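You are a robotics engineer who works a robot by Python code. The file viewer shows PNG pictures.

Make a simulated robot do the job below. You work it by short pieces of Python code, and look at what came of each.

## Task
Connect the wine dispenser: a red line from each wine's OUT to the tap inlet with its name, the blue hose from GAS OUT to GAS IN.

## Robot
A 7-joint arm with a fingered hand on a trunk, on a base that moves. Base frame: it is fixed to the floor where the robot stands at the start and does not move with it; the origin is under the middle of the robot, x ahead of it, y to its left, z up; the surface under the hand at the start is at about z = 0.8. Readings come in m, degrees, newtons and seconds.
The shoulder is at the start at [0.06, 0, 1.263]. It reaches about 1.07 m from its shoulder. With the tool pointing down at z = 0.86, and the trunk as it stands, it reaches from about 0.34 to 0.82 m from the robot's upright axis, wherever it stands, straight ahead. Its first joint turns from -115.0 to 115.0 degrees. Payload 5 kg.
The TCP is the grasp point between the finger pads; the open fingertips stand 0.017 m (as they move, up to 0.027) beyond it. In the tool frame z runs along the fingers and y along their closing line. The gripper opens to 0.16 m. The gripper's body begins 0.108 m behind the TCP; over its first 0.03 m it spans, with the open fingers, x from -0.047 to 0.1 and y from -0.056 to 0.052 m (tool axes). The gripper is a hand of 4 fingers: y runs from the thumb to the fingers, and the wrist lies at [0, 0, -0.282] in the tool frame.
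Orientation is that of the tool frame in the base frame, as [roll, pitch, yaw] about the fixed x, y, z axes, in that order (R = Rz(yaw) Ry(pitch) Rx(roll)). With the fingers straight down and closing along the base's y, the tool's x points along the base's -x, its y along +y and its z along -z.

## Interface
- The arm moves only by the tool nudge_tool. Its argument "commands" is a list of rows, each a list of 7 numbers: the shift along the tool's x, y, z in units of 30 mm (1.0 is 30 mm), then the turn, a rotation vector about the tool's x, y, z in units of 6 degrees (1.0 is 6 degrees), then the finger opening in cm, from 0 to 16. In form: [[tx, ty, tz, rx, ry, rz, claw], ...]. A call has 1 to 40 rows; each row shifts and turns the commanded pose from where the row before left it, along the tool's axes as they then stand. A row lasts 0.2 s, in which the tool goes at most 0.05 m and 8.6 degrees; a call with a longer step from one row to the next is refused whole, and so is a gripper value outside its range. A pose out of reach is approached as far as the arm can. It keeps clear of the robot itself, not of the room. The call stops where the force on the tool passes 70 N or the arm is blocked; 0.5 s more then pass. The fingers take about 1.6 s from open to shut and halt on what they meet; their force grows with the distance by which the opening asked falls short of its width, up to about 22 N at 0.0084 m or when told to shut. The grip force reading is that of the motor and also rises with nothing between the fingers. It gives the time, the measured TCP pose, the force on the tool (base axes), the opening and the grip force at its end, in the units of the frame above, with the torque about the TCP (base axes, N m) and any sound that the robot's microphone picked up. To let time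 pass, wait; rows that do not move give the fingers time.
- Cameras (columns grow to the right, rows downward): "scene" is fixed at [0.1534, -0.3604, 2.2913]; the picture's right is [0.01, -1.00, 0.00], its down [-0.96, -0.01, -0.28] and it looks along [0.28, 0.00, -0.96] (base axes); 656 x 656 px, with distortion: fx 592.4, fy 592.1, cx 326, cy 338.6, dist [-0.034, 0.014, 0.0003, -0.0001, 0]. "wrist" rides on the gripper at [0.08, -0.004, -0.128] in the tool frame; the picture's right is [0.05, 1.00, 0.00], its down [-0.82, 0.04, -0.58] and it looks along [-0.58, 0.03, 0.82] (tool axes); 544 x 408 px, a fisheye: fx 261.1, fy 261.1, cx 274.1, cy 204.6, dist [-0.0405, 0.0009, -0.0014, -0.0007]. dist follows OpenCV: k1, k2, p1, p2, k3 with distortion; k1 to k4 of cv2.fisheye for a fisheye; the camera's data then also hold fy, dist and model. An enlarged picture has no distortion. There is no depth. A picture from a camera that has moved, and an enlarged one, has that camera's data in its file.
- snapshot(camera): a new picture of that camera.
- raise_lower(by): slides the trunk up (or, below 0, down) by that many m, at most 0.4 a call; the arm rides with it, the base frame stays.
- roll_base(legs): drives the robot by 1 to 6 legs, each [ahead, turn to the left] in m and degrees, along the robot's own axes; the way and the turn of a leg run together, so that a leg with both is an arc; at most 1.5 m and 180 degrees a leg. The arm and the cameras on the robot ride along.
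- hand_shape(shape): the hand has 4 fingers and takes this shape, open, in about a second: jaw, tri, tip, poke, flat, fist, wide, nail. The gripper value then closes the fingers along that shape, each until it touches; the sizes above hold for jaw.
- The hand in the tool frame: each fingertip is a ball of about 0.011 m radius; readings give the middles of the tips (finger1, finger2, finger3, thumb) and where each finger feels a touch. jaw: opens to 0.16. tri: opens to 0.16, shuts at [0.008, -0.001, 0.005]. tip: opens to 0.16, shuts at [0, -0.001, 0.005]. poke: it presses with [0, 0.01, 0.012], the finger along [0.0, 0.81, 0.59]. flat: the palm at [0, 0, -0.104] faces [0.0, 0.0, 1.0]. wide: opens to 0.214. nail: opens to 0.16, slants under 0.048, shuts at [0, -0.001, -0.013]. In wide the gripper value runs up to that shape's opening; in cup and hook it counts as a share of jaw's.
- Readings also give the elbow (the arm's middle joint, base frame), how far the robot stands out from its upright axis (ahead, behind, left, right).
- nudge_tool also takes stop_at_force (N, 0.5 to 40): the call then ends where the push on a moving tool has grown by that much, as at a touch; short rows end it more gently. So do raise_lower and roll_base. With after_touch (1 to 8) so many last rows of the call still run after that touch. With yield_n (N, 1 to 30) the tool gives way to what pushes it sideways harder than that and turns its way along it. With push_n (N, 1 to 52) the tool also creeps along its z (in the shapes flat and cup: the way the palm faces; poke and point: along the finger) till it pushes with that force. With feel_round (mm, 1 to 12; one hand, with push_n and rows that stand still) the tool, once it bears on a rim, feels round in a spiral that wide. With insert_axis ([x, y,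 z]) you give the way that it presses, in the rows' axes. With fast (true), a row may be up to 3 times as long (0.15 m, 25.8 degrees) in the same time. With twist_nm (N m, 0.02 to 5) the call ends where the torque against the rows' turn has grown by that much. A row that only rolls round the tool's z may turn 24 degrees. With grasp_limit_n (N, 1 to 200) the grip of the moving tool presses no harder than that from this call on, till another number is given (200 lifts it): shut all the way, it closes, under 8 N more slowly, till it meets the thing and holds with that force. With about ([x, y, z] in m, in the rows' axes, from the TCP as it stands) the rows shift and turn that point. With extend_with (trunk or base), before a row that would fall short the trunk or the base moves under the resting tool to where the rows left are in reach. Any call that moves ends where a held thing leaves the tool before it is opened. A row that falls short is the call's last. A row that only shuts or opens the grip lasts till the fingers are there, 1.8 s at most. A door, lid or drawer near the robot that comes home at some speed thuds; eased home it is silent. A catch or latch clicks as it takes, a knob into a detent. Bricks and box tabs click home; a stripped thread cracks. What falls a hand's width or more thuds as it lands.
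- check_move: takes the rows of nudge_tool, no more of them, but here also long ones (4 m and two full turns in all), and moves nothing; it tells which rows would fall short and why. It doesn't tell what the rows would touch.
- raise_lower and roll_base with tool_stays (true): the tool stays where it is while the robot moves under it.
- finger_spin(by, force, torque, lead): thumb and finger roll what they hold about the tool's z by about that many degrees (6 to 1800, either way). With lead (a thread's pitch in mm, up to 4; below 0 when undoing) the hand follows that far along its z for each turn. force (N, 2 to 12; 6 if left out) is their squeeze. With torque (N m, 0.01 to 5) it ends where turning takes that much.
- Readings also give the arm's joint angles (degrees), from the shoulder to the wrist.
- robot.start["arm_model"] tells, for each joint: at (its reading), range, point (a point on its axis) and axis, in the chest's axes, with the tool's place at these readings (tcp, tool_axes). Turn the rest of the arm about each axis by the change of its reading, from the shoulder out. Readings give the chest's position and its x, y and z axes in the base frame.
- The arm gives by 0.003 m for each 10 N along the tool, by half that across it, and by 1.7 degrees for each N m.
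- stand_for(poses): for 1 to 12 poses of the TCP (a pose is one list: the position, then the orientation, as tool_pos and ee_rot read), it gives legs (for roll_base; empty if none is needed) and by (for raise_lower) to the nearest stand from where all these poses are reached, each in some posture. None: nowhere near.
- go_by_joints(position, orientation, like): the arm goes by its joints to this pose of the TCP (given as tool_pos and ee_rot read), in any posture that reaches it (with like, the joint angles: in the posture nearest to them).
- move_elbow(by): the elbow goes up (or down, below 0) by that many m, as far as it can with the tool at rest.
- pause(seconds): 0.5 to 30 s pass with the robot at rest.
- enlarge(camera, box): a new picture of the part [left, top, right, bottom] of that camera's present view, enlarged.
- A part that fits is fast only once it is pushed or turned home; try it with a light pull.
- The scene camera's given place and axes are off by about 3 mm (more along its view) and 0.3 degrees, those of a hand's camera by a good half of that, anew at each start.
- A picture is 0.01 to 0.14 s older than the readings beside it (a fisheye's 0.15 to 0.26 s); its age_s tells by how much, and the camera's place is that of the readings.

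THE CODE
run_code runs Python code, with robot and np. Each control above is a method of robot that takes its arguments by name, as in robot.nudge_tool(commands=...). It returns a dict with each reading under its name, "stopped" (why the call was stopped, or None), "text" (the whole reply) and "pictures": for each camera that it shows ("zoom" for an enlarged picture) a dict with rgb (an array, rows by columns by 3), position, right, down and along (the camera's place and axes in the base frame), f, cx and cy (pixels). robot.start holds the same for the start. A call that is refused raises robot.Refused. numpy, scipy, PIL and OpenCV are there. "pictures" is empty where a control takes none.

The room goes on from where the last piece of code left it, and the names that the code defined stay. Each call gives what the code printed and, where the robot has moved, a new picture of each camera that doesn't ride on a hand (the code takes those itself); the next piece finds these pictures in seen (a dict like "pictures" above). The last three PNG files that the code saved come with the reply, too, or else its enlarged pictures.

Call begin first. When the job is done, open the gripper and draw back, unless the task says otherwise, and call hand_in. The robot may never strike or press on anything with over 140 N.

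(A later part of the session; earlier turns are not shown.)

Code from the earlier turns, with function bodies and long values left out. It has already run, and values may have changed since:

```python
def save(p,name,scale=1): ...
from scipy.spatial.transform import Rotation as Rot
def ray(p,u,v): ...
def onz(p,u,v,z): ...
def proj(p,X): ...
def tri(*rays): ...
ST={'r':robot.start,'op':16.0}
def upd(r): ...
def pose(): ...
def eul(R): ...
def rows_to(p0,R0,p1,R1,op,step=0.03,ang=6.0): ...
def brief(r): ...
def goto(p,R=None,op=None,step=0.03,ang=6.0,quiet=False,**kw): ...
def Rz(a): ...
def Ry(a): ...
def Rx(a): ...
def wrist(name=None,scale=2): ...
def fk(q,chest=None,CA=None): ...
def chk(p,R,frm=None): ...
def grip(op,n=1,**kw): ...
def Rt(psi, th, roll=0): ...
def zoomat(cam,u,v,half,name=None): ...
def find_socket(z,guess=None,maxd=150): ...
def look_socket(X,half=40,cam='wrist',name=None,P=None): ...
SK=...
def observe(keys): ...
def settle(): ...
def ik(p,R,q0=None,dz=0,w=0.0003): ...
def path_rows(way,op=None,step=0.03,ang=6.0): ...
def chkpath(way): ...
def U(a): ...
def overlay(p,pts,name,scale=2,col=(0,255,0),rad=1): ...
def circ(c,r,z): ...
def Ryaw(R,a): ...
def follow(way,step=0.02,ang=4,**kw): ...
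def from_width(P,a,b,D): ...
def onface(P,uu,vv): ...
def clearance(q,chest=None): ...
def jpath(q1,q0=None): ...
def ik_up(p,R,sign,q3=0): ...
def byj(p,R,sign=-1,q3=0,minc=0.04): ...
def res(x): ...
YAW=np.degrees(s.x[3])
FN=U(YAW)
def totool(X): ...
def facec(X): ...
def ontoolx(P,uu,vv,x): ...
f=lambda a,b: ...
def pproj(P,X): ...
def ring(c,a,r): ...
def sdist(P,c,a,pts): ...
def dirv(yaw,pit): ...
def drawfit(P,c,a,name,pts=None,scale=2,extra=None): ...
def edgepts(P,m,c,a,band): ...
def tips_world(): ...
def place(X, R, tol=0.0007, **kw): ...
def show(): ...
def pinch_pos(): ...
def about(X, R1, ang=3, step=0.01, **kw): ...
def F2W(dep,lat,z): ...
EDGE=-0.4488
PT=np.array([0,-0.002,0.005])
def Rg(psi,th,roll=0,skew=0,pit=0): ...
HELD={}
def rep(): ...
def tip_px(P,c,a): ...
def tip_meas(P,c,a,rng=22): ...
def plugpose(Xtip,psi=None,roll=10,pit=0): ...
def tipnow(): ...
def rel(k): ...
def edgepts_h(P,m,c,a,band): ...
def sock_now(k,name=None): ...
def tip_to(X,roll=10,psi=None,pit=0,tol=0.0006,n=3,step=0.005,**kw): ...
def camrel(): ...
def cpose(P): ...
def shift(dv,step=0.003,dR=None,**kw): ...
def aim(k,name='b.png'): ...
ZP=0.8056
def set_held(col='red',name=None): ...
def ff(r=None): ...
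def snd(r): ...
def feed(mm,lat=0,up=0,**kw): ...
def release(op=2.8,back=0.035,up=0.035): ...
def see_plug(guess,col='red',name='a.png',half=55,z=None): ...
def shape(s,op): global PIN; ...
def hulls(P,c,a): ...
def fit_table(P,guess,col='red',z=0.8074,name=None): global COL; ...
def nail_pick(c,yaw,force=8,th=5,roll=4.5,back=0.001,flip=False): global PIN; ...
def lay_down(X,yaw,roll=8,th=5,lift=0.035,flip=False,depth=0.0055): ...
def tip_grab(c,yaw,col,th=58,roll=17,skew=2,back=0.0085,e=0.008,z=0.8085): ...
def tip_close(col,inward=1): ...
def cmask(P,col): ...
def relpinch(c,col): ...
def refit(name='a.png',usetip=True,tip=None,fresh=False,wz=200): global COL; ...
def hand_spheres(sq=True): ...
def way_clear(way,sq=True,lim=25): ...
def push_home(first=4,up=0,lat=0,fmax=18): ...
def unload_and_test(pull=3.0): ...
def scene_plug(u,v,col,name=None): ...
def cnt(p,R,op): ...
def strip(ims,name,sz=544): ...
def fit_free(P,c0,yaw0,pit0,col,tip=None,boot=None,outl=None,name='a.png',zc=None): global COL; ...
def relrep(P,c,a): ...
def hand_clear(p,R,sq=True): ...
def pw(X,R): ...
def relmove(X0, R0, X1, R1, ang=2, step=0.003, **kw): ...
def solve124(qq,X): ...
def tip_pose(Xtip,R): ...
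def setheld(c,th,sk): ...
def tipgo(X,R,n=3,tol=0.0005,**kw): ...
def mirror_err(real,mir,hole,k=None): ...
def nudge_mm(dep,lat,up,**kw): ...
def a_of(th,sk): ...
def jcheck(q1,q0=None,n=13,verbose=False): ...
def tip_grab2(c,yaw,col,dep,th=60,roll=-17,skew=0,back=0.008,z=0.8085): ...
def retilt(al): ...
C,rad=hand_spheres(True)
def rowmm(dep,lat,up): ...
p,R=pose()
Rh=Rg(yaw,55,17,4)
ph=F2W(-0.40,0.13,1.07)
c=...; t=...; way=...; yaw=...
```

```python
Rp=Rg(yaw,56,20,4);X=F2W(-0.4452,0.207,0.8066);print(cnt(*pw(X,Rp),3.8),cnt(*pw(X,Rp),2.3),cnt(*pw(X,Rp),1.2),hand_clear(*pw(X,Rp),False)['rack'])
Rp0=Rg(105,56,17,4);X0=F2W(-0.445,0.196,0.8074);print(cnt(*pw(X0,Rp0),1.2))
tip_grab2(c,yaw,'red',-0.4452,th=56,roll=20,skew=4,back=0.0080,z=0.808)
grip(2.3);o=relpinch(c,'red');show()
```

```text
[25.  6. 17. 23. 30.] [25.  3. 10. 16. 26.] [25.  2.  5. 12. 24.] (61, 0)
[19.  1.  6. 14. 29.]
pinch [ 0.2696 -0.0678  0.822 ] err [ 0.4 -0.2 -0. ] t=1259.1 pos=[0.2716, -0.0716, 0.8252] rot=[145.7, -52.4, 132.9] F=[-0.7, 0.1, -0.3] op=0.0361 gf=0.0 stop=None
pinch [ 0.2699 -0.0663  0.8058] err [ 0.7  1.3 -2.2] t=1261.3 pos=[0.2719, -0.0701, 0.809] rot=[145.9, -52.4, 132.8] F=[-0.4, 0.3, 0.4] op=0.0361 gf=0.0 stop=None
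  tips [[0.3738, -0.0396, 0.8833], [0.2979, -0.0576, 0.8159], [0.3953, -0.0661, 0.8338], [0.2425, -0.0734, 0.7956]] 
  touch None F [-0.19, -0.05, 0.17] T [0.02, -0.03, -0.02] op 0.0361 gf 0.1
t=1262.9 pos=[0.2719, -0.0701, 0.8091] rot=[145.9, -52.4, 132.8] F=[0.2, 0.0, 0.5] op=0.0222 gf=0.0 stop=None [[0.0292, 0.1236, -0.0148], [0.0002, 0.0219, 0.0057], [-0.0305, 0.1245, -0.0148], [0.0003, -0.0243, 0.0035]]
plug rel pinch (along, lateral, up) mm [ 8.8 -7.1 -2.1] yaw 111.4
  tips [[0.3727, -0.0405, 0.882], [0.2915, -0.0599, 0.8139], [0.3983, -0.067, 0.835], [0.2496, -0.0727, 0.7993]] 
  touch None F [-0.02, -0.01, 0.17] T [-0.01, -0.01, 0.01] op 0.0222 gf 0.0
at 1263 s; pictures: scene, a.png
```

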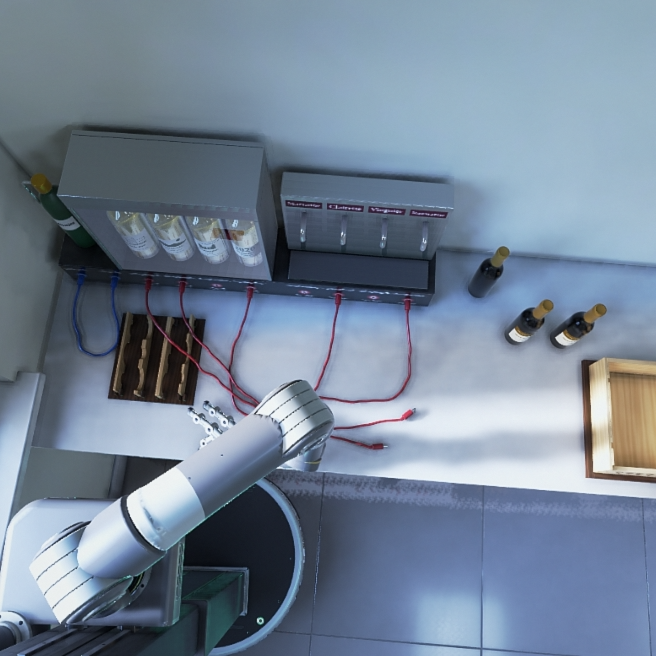

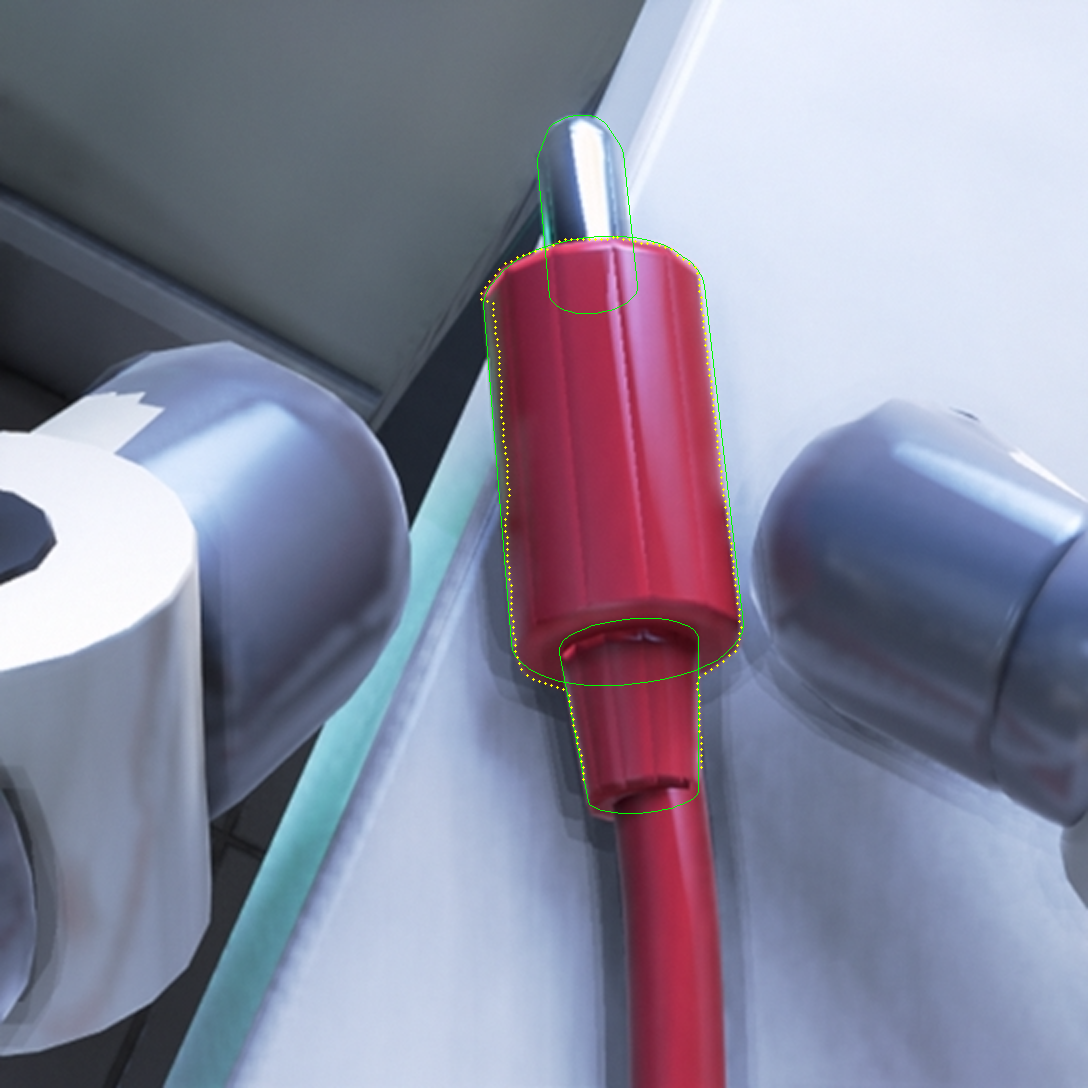

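```python
tip_close('red')
```

```text
tips [[0.3607, -0.0341, 0.8729], [0.2849, -0.0617, 0.8115], [0.3857, -0.0617, 0.8256], [0.2541, -0.0713, 0.8008]] 
  touch [None, [-0.0005, 0.006, 0.0047], None, [-0.0024, -0.0097, 0.0051]] F [-0.62, 0.18, -0.05] T [0.02, 0.01, 0.0] op 0.0116 gf 2.8
held c [ 2.3682 -0.322  14.1651] theta 55.2 skew 6.5 pinch depth mm 21.7 spare behind front mm 15.6
  tips [[0.3499, -0.0315, 0.8796], [0.2859, -0.0619, 0.8262], [0.3759, -0.058, 0.8331], [0.2567, -0.0717, 0.8159]] 
  touch [None, [0.0005, 0.0073, 0.0042], None, [-0.0002, -0.0083, 0.0047]] F [-0.1, 0.28, -0.23] T [0.02, 0.02, 0.0] op 0.0108 gf 9.7
refit change [-0.4  0.4 -0.   0.7  1.2  0.6]
held c [ 2.2514  0.2577 13.8361] theta 54.5 skew 5.4 pinch depth mm 21.6 spare behind front mm 4.2
at 1269 s; pictures: scene, b.png, c.png
```

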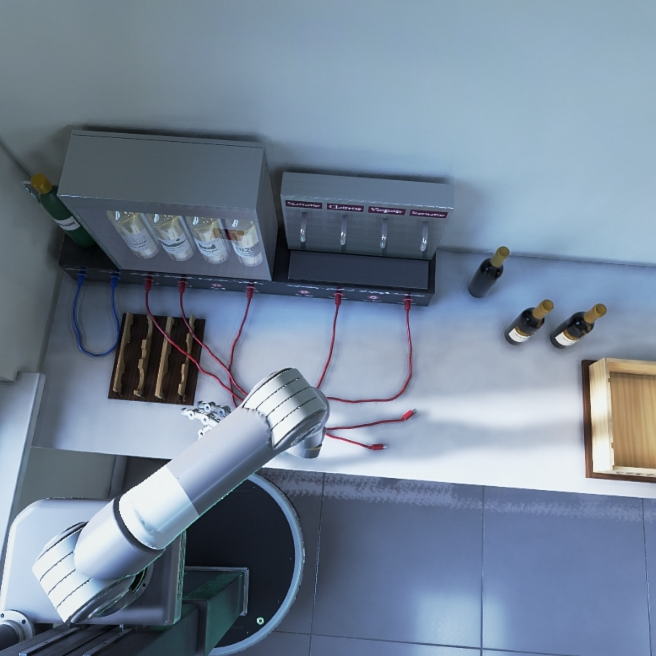

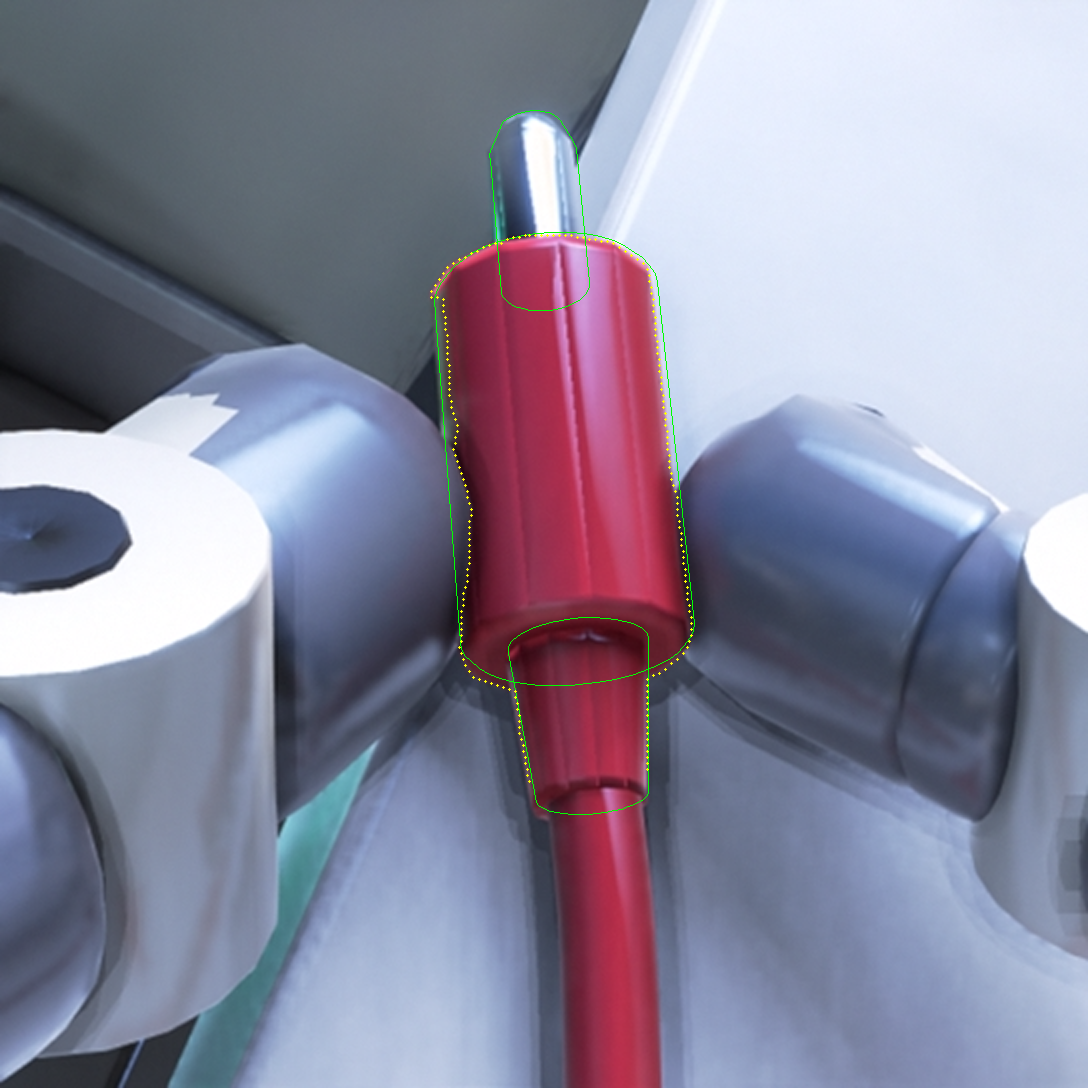

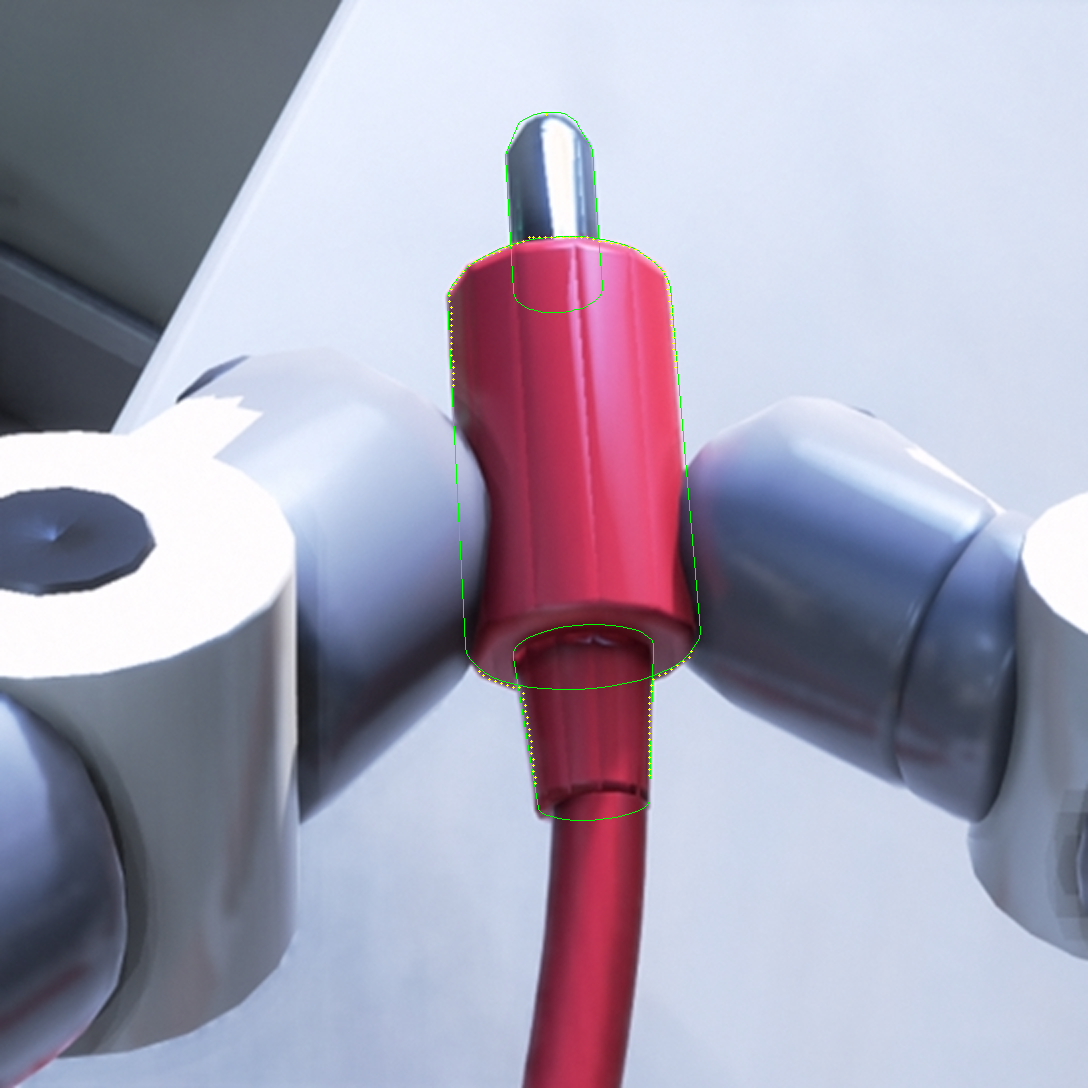

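```python
CUR='ro'
way=[plugpose(F2W(-0.40,0.215,0.88),100,17),plugpose(F2W(-0.32,0.215,0.895),72,16),plugpose(F2W(-0.23,0.20,0.90),40,15),plugpose(F2W(-0.14,0.195,0.895),12,15)]
print(way_clear(way));t=chkpath(way);print(t)
if 'every row' in t:
    follow(way,step=0.015,ang=4);settle();show()
    wrist('w.png');P=zoomat('wrist',272,185,55);save(P,'c.png',2)
```

```text
{}
10 rows: every row is in reach
t=1274.6 pos=[0.5315, -0.1041, 0.9024] rot=[154.5, -53.0, 27.3] F=[0.1, 0.0, 0.5] op=0.0109 gf=9.8 stop=None [72.0, 87.6, 33.9, 133.2, -1.9, -73.8, 33.7]
  tips [[0.5616, -0.1874, 0.9474], [0.5381, -0.1187, 0.9031], [0.5296, -0.2042, 0.8993], [0.534, -0.0881, 0.896]] 
  touch [None, [0.0007, 0.0071, 0.0046], None, [0.0002, -0.0081, 0.0051]] F [-0.1, -0.3, -0.38] T [0.0, 0.0, -0.02] op 0.0109 gf 9.6
at 1275 s; pictures: scene, w.png, c.png
```

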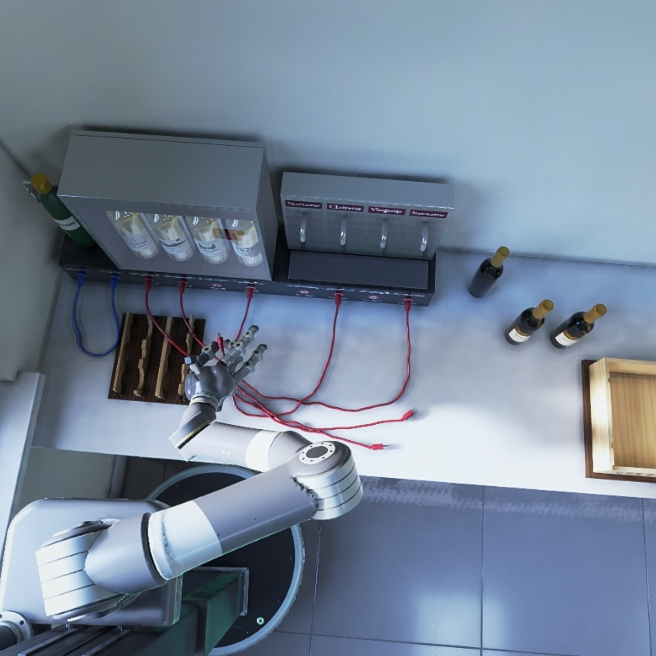

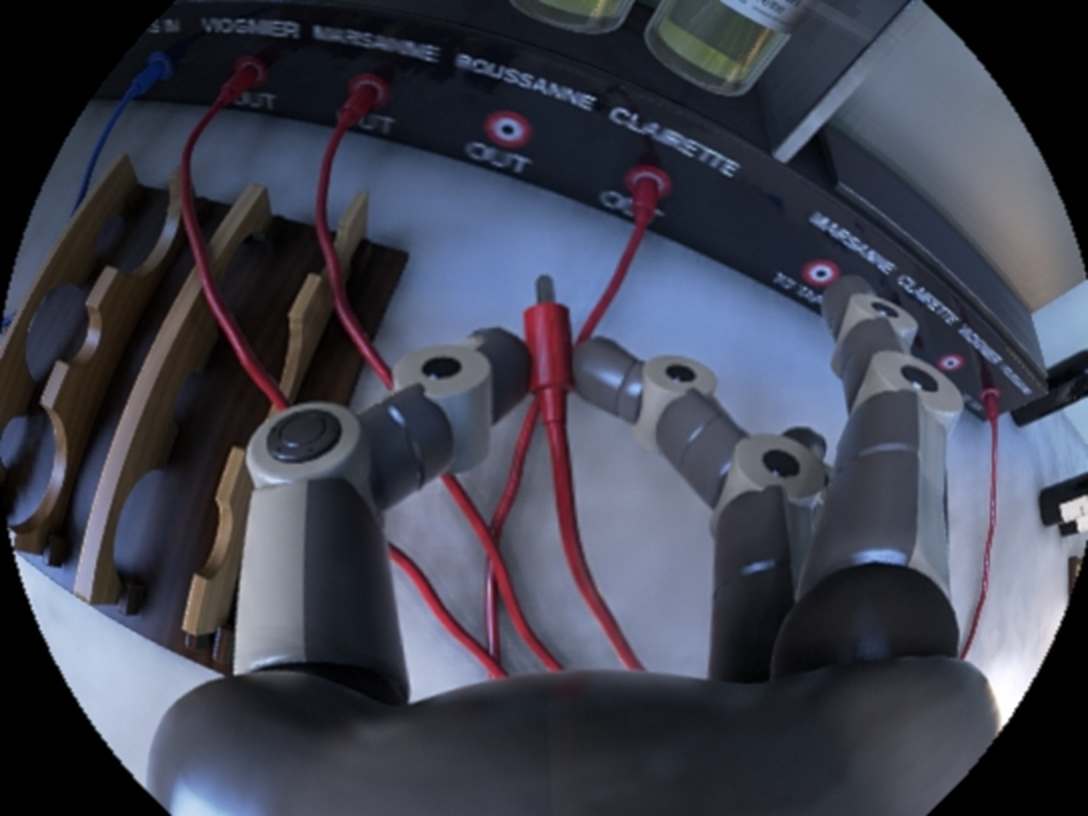

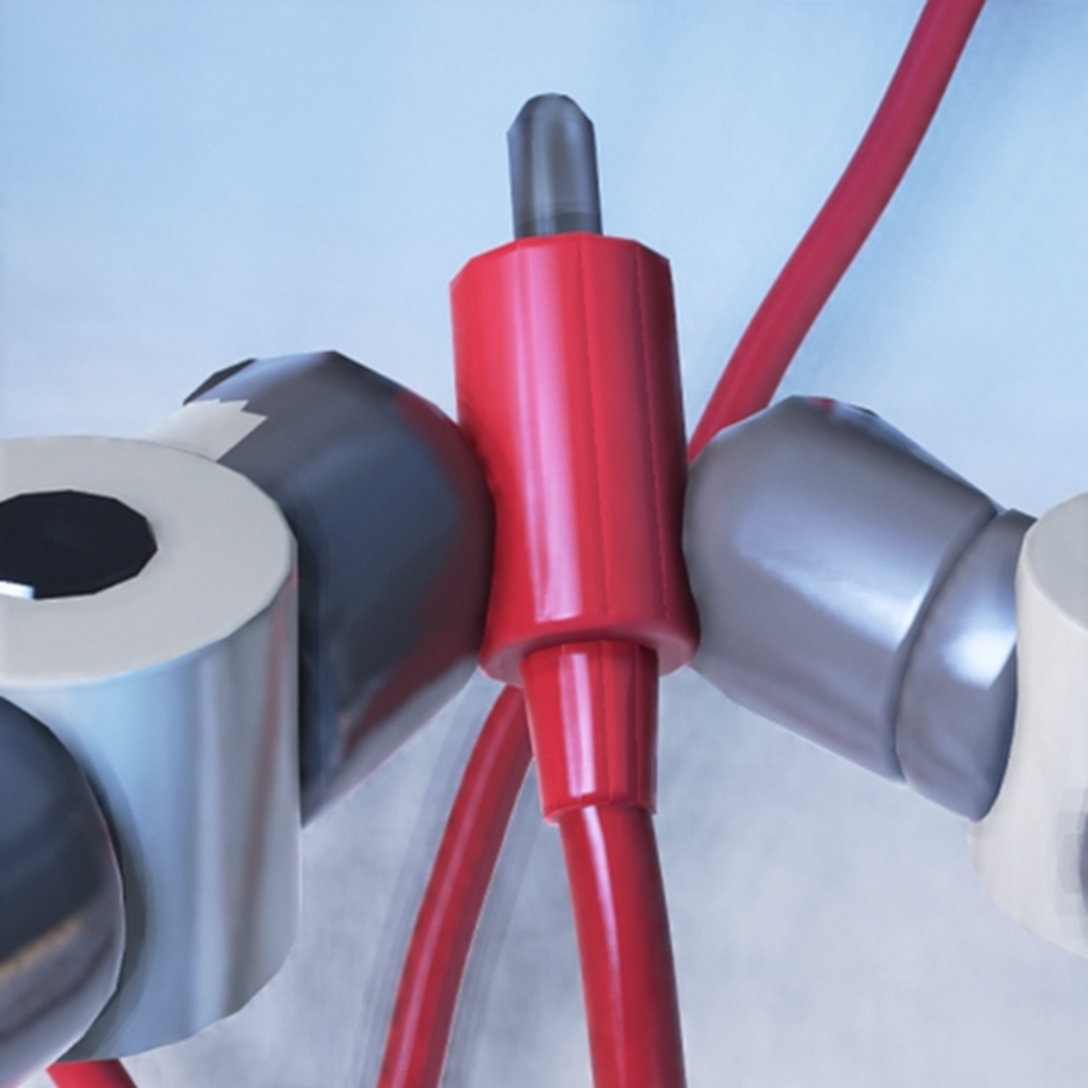

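```python
refit('c.png',tip=(276,47));sv=(HELD['c'].copy(),HELD['a'].copy())
for ro in (12,15,18,21):
    out=[]
    for d in (-0.012,-0.005,0.005,0.014):
        p,R=plugpose(SK['ro']+FN*d,None,ro);cl=hand_clear(p,R)
        out.append((cl['rack'],cl['plinth'][0]))
    Q=np.array([facec(p+R@x) for x in C])
    print(ro,out,'spare low',Q[7].round(3),'thumb',Q[19].round(3))
```

```text
refit change [-0.1  0.2 -0.   4.8 -0.5  0.1]
held c [ 2.6677  0.397  13.3629] theta 49.7 skew 5.9 pinch depth mm 20.6 spare behind front mm 2.3
12 [((9, 19), 27), ((9, 19), 20), ((12, 19), 10), ((17, 19), 1)] spare low [-0.05   0.137  0.839] thumb [-0.058  0.291  0.866]
15 [((5, 19), 27), ((6, 19), 20), ((9, 19), 10), ((15, 19), 1)] spare low [-0.05   0.137  0.844] thumb [-0.058  0.293  0.862]
18 [((2, 19), 27), ((2, 19), 20), ((6, 19), 10), ((13, 19), 1)] spare low [-0.05   0.137  0.848] thumb [-0.058  0.294  0.859]
21 [((-1, 19), 27), ((-1, 19), 20), ((4, 19), 10), ((11, 19), 1)] spare low [-0.05   0.138  0.853] thumb [-0.058  0.295  0.856]
at 1275 s; pictures: c.png
```

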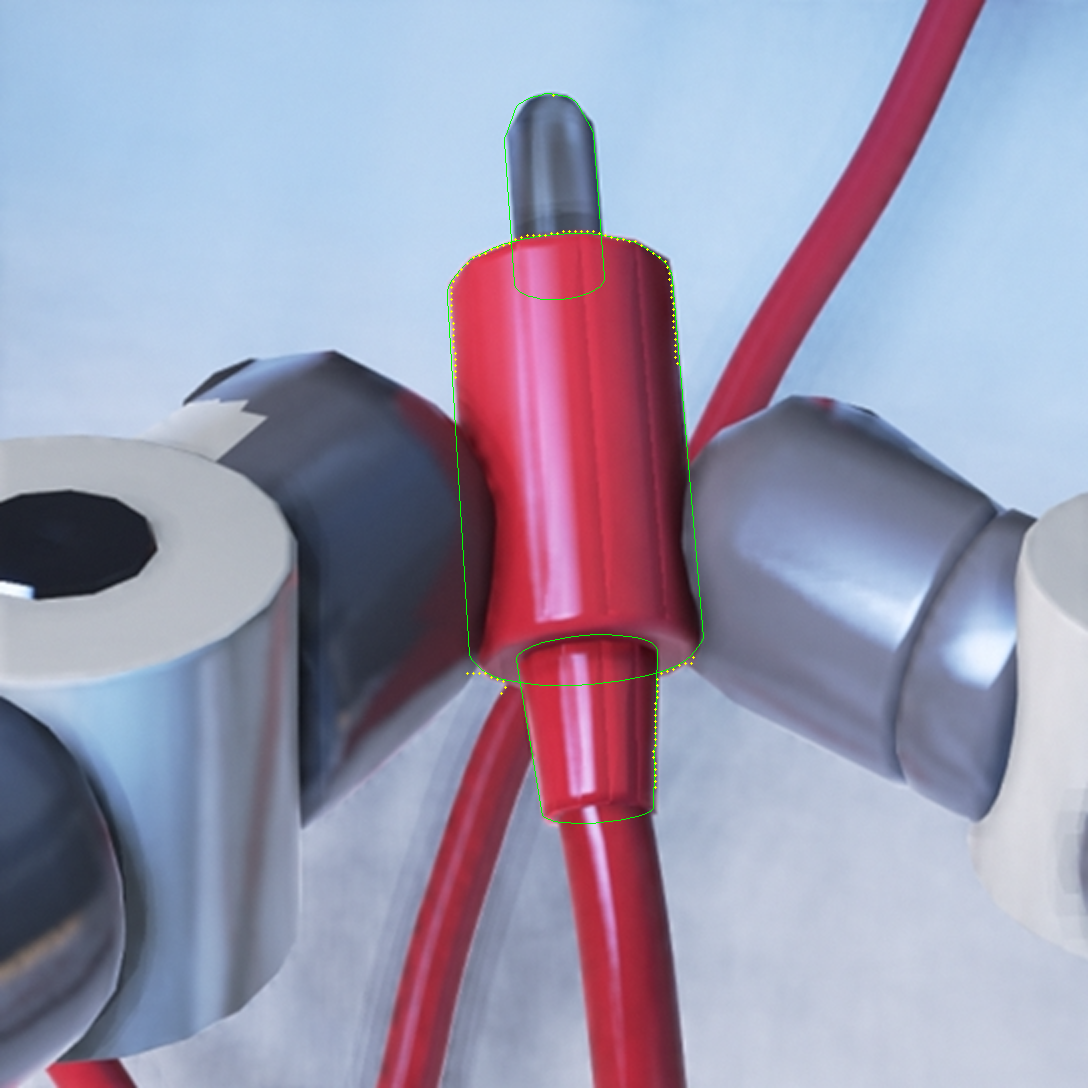

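```python
way=[plugpose(F2W(-0.06,0.235,0.895),YAW,17),plugpose(F2W(-0.018,0.25,0.885),YAW,17),plugpose(F2W(-0.014,0.23,0.862),YAW,17),plugpose(F2W(-0.011,0.23,0.848),YAW,17)]
print(way_clear(way));t=chkpath(way);print(t)
if 'every row' in t:
    follow(way,step=0.01,ang=3);settle();show();print(ST['r']['elbow'])
    wrist('w.png');P=zoomat('wrist',272,185,55);save(P,'c.png',2)
```

```text
{'rack': (13, 19)}
5 rows: every row is in reach
t=1279.7 pos=[0.6649, -0.0667, 0.851] rot=[154.3, -48.3, 10.2] F=[-0.5, 0.5, -0.4] op=0.011 gf=9.7 stop=None [54.4, 104.3, 52.6, 110.2, 30.2, -88.5, 28.1]
  tips [[0.6726, -0.1544, 0.8974], [0.6668, -0.0825, 0.8523], [0.6338, -0.1595, 0.8537], [0.6707, -0.0506, 0.8437]] 
  touch [None, [-0.0004, 0.0074, 0.0056], None, [0.0004, -0.0075, 0.005]] F [-0.1, -0.14, -0.17] T [0.01, 0.02, -0.01] op 0.0095 gf 9.9
[0.3011, -0.2805, 1.2217]
at 1280 s; pictures: scene, w.png, c.png
```

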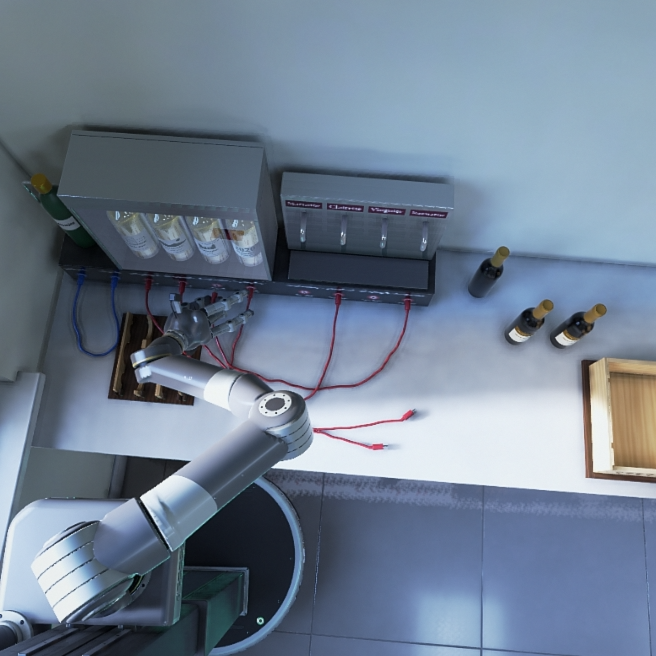

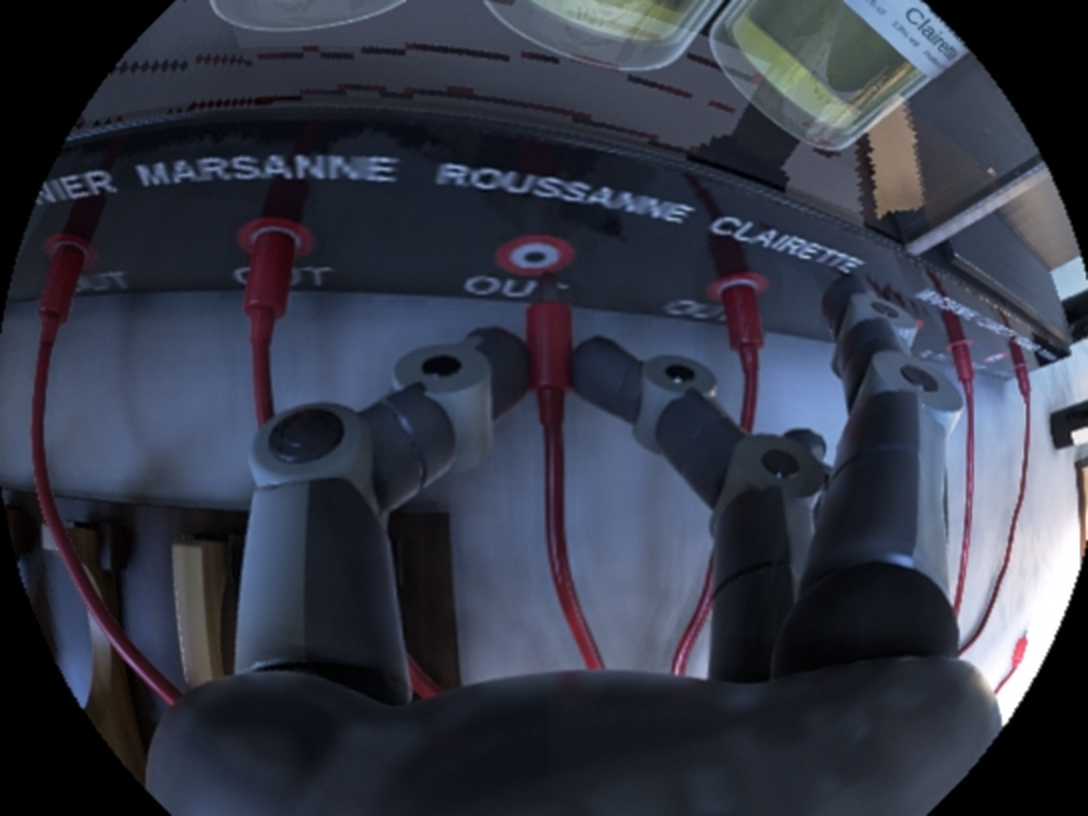

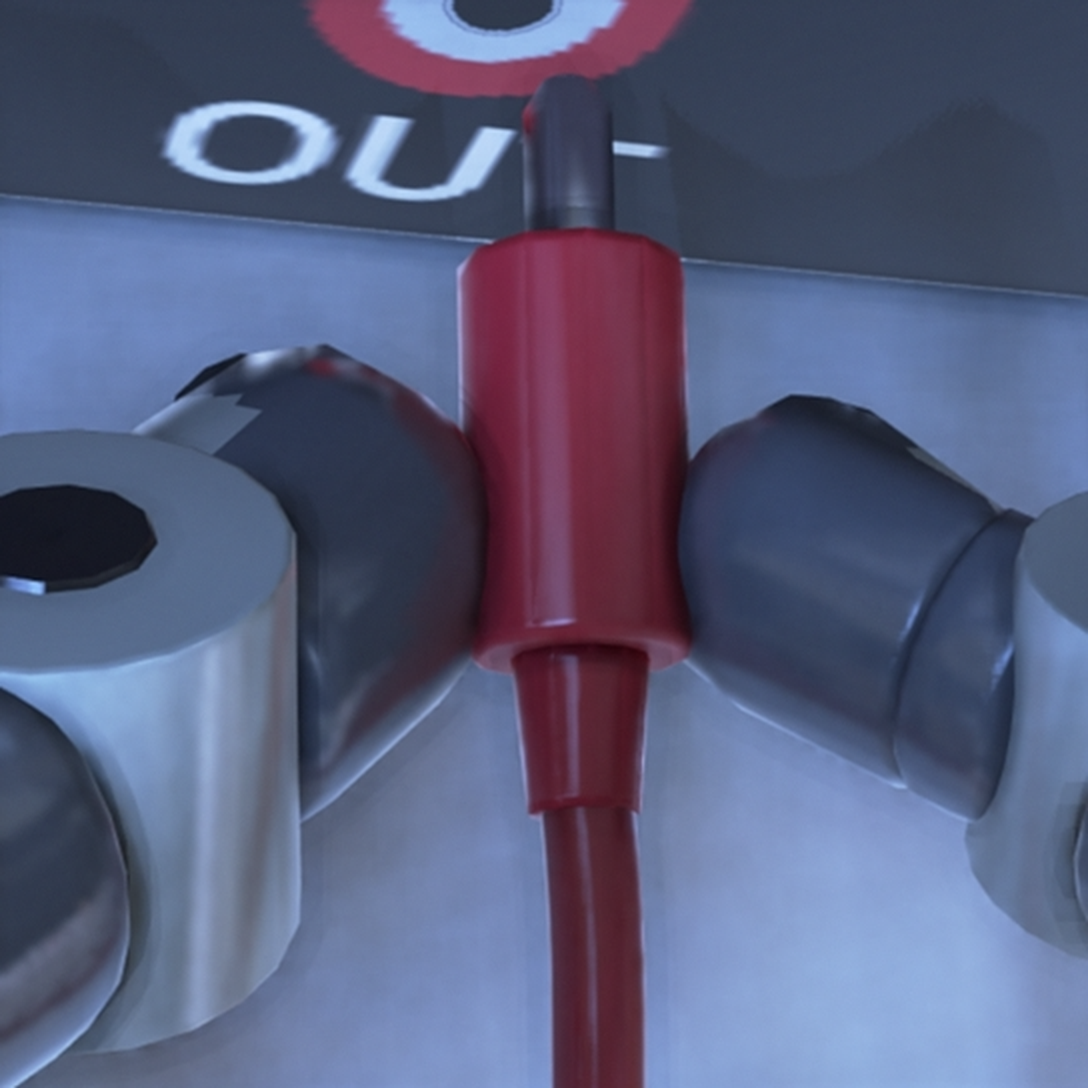

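```python
refit('c.png',tip=(284,37))
tip_to(SK['ro']-FN*0.005,roll=17,pit=1);settle();show()
e=aim('ro')
```

```text
refit change [ 0.4 -0.1 -0.   3.5  2.6  1.2]
held c [ 3.2709  0.5985 13.4253] theta 46.1 skew 3.3 pinch depth mm 21.2 spare behind front mm -3.1
  tips [[0.6844, -0.1539, 0.8872], [0.6748, -0.0819, 0.8429], [0.6434, -0.1595, 0.8456], [0.6777, -0.0499, 0.8343]] 
  touch [None, [-0.0004, 0.0065, 0.0062], None, [0.0001, -0.0078, 0.0054]] F [-0.11, -0.05, -0.23] T [0.0, 0.01, 0.02] op 0.0095 gf 9.8
tip - socket mm [-4.7  1.  -0.6] angles [-0.2  0.8] socket-model [-0.  -0.1  0.6]
at 1283 s; pictures: scene, c.png, b.png
```

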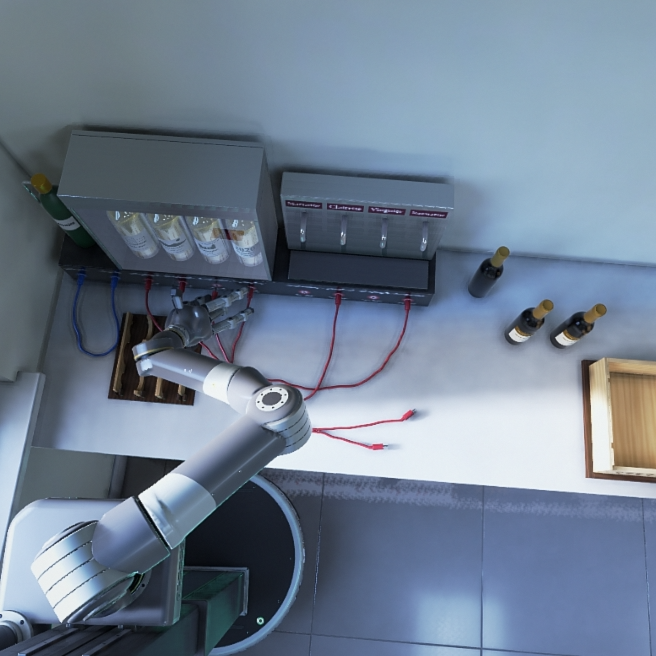

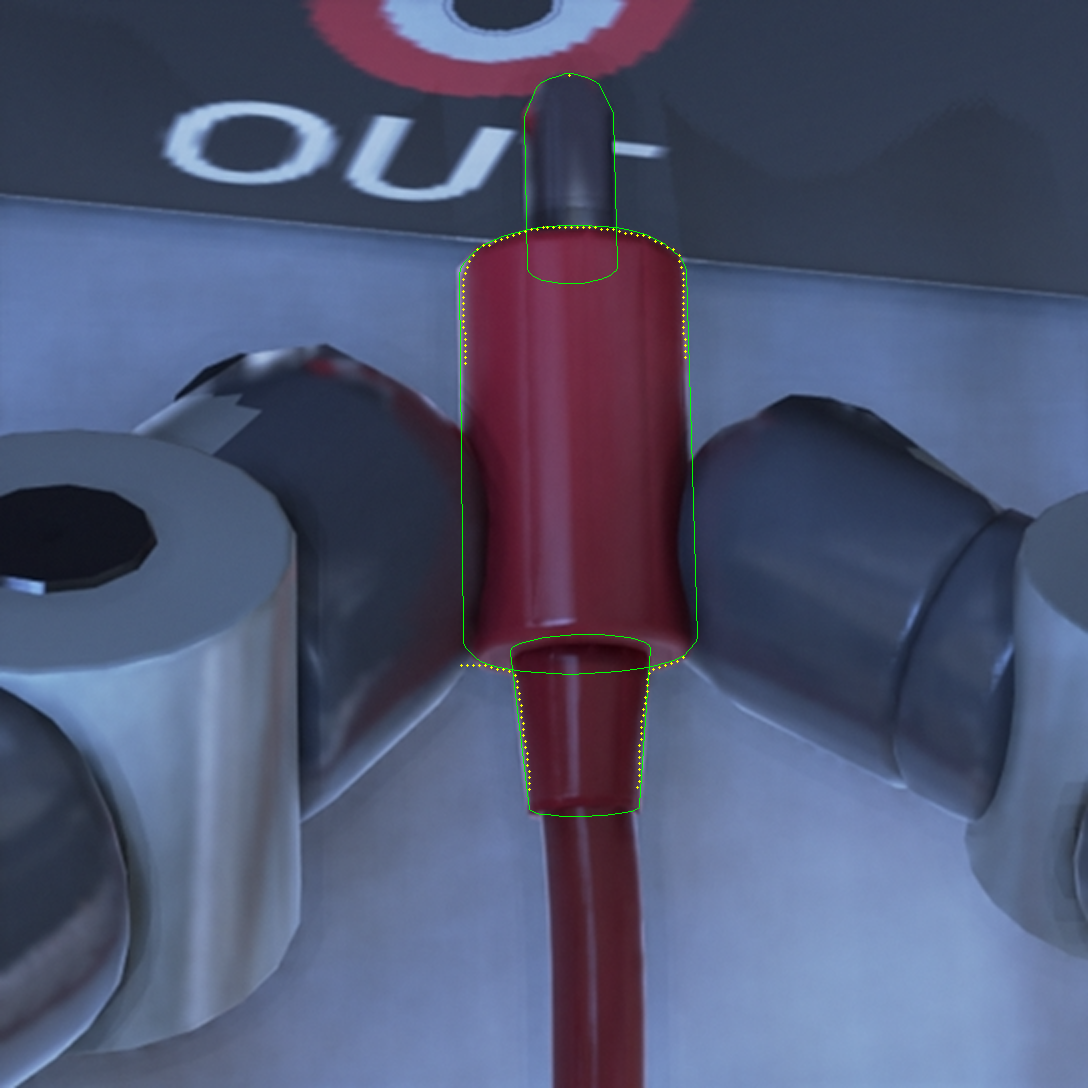

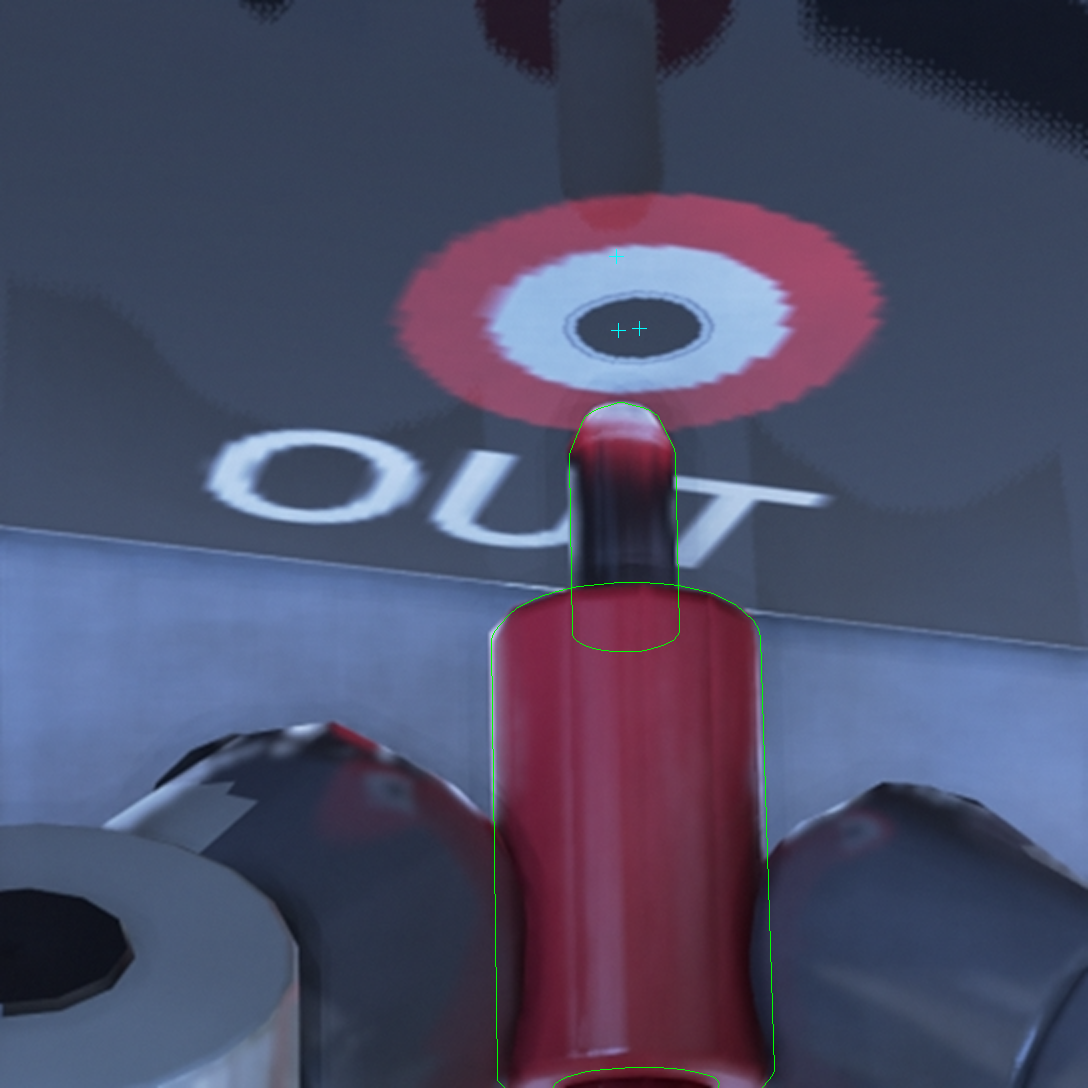

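```python
em=mirror_err((622,404),(613,232),(639,328))
nudge_mm(2.0,-em[1]*0.9,-em[2]*0.7)
feed(3);feed(3);feed(2)
z=zoomat('wrist',270,170,55);save(z,'a.png',2)
```

```text
tip - hole (depth, lat, up) mm [-5.3  1.6  0.8]
F [-0.  -0.1 -0.2] op 0.0095 gf 10.3 touch [1, 3] [] 
tip [-1.  -0.3 -1.3] F [-0.1  0.1  0. ] op 0.0095 touch [1, 3] [] 
tip [ 2.6 -1.5  0.3] F [ 0.   0.6 -0.6] op 0.0107 touch [1, 3] [] 
tip [ 4.9 -1.  -1.9] F [-1.7  0.  -0.8] op 0.0113 touch [1, 3] []
at 1287 s; pictures: scene, a.png
```

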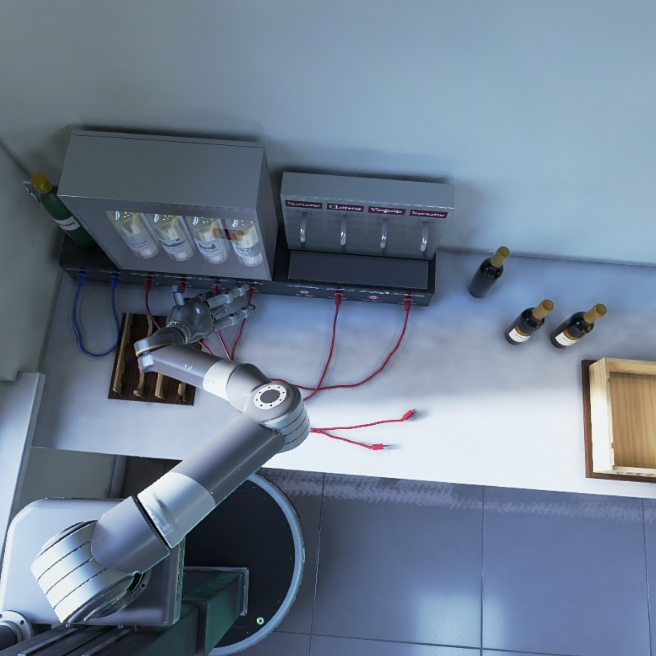

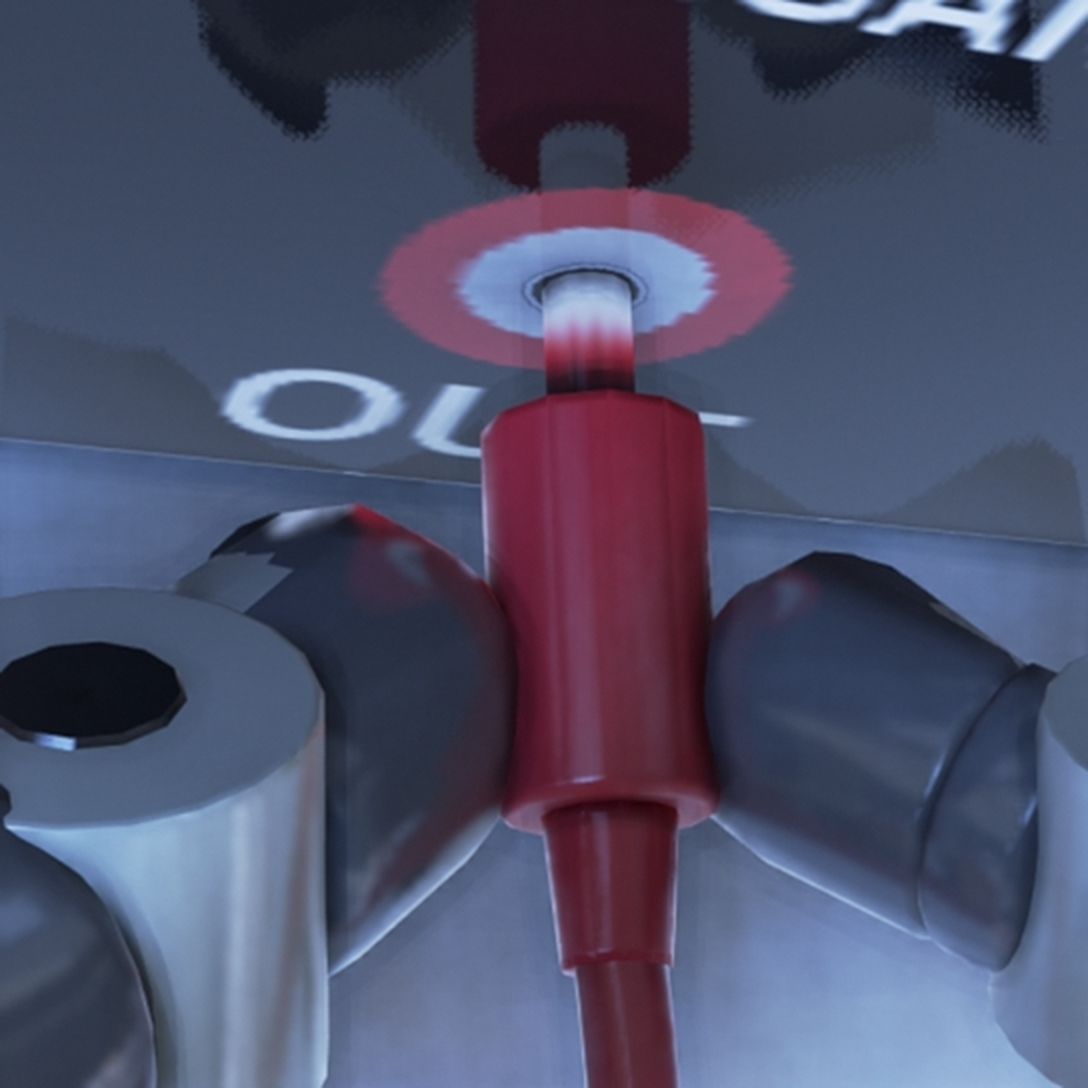

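```python
feed(2)
p,R=pose();X0=p+R@PT;print(facec(X0))
for al in (0,5,8):
  for dy in (0,-3):
    for dr in (0,-3):
        R1=Rot.from_rotvec(FN*np.radians(-dr)).as_matrix()@Rz(dy)@R@Rot.from_rotvec([0,np.radians(al),0]).as_matrix();cl=hand_clear(X0-R1@PT,R1)
        print(al,dy,dr,cl['rack'],cl['plinth'],facec(X0+R1@(C[7]-PT)).round(3))
```

```text
tip [ 5.  -1.2 -0.1] F [-3.   0.2 -0.8] op 0.0113 touch [1, 3] [] 
[-0.0272  0.2326  0.8392]
0 0 0 (9, 19) (3, 0) [-0.054  0.135  0.847]
0 0 -3 (12, 19) (3, 0) [-0.054  0.135  0.842]
0 -3 0 (11, 19) (7, 0) [-0.06   0.137  0.847]
0 -3 -3 (14, 19) (7, 0) [-0.06   0.136  0.842]
5 0 0 (5, 19) (5, 0) [-0.052  0.134  0.845]
5 0 -3 (7, 19) (5, 0) [-0.052  0.134  0.84 ]
5 -3 0 (6, 19) (9, 0) [-0.058  0.136  0.845]
5 -3 -3 (9, 19) (9, 0) [-0.058  0.136  0.84 ]
8 0 0 (2, 19) (6, 0) [-0.051  0.134  0.844]
8 0 -3 (4, 19) (6, 0) [-0.051  0.134  0.839]
8 -3 0 (4, 19) (10, 0) [-0.056  0.136  0.844]
8 -3 -3 (6, 19) (10, 0) [-0.056  0.135  0.839]
at 1288 s; pictures: scene
```

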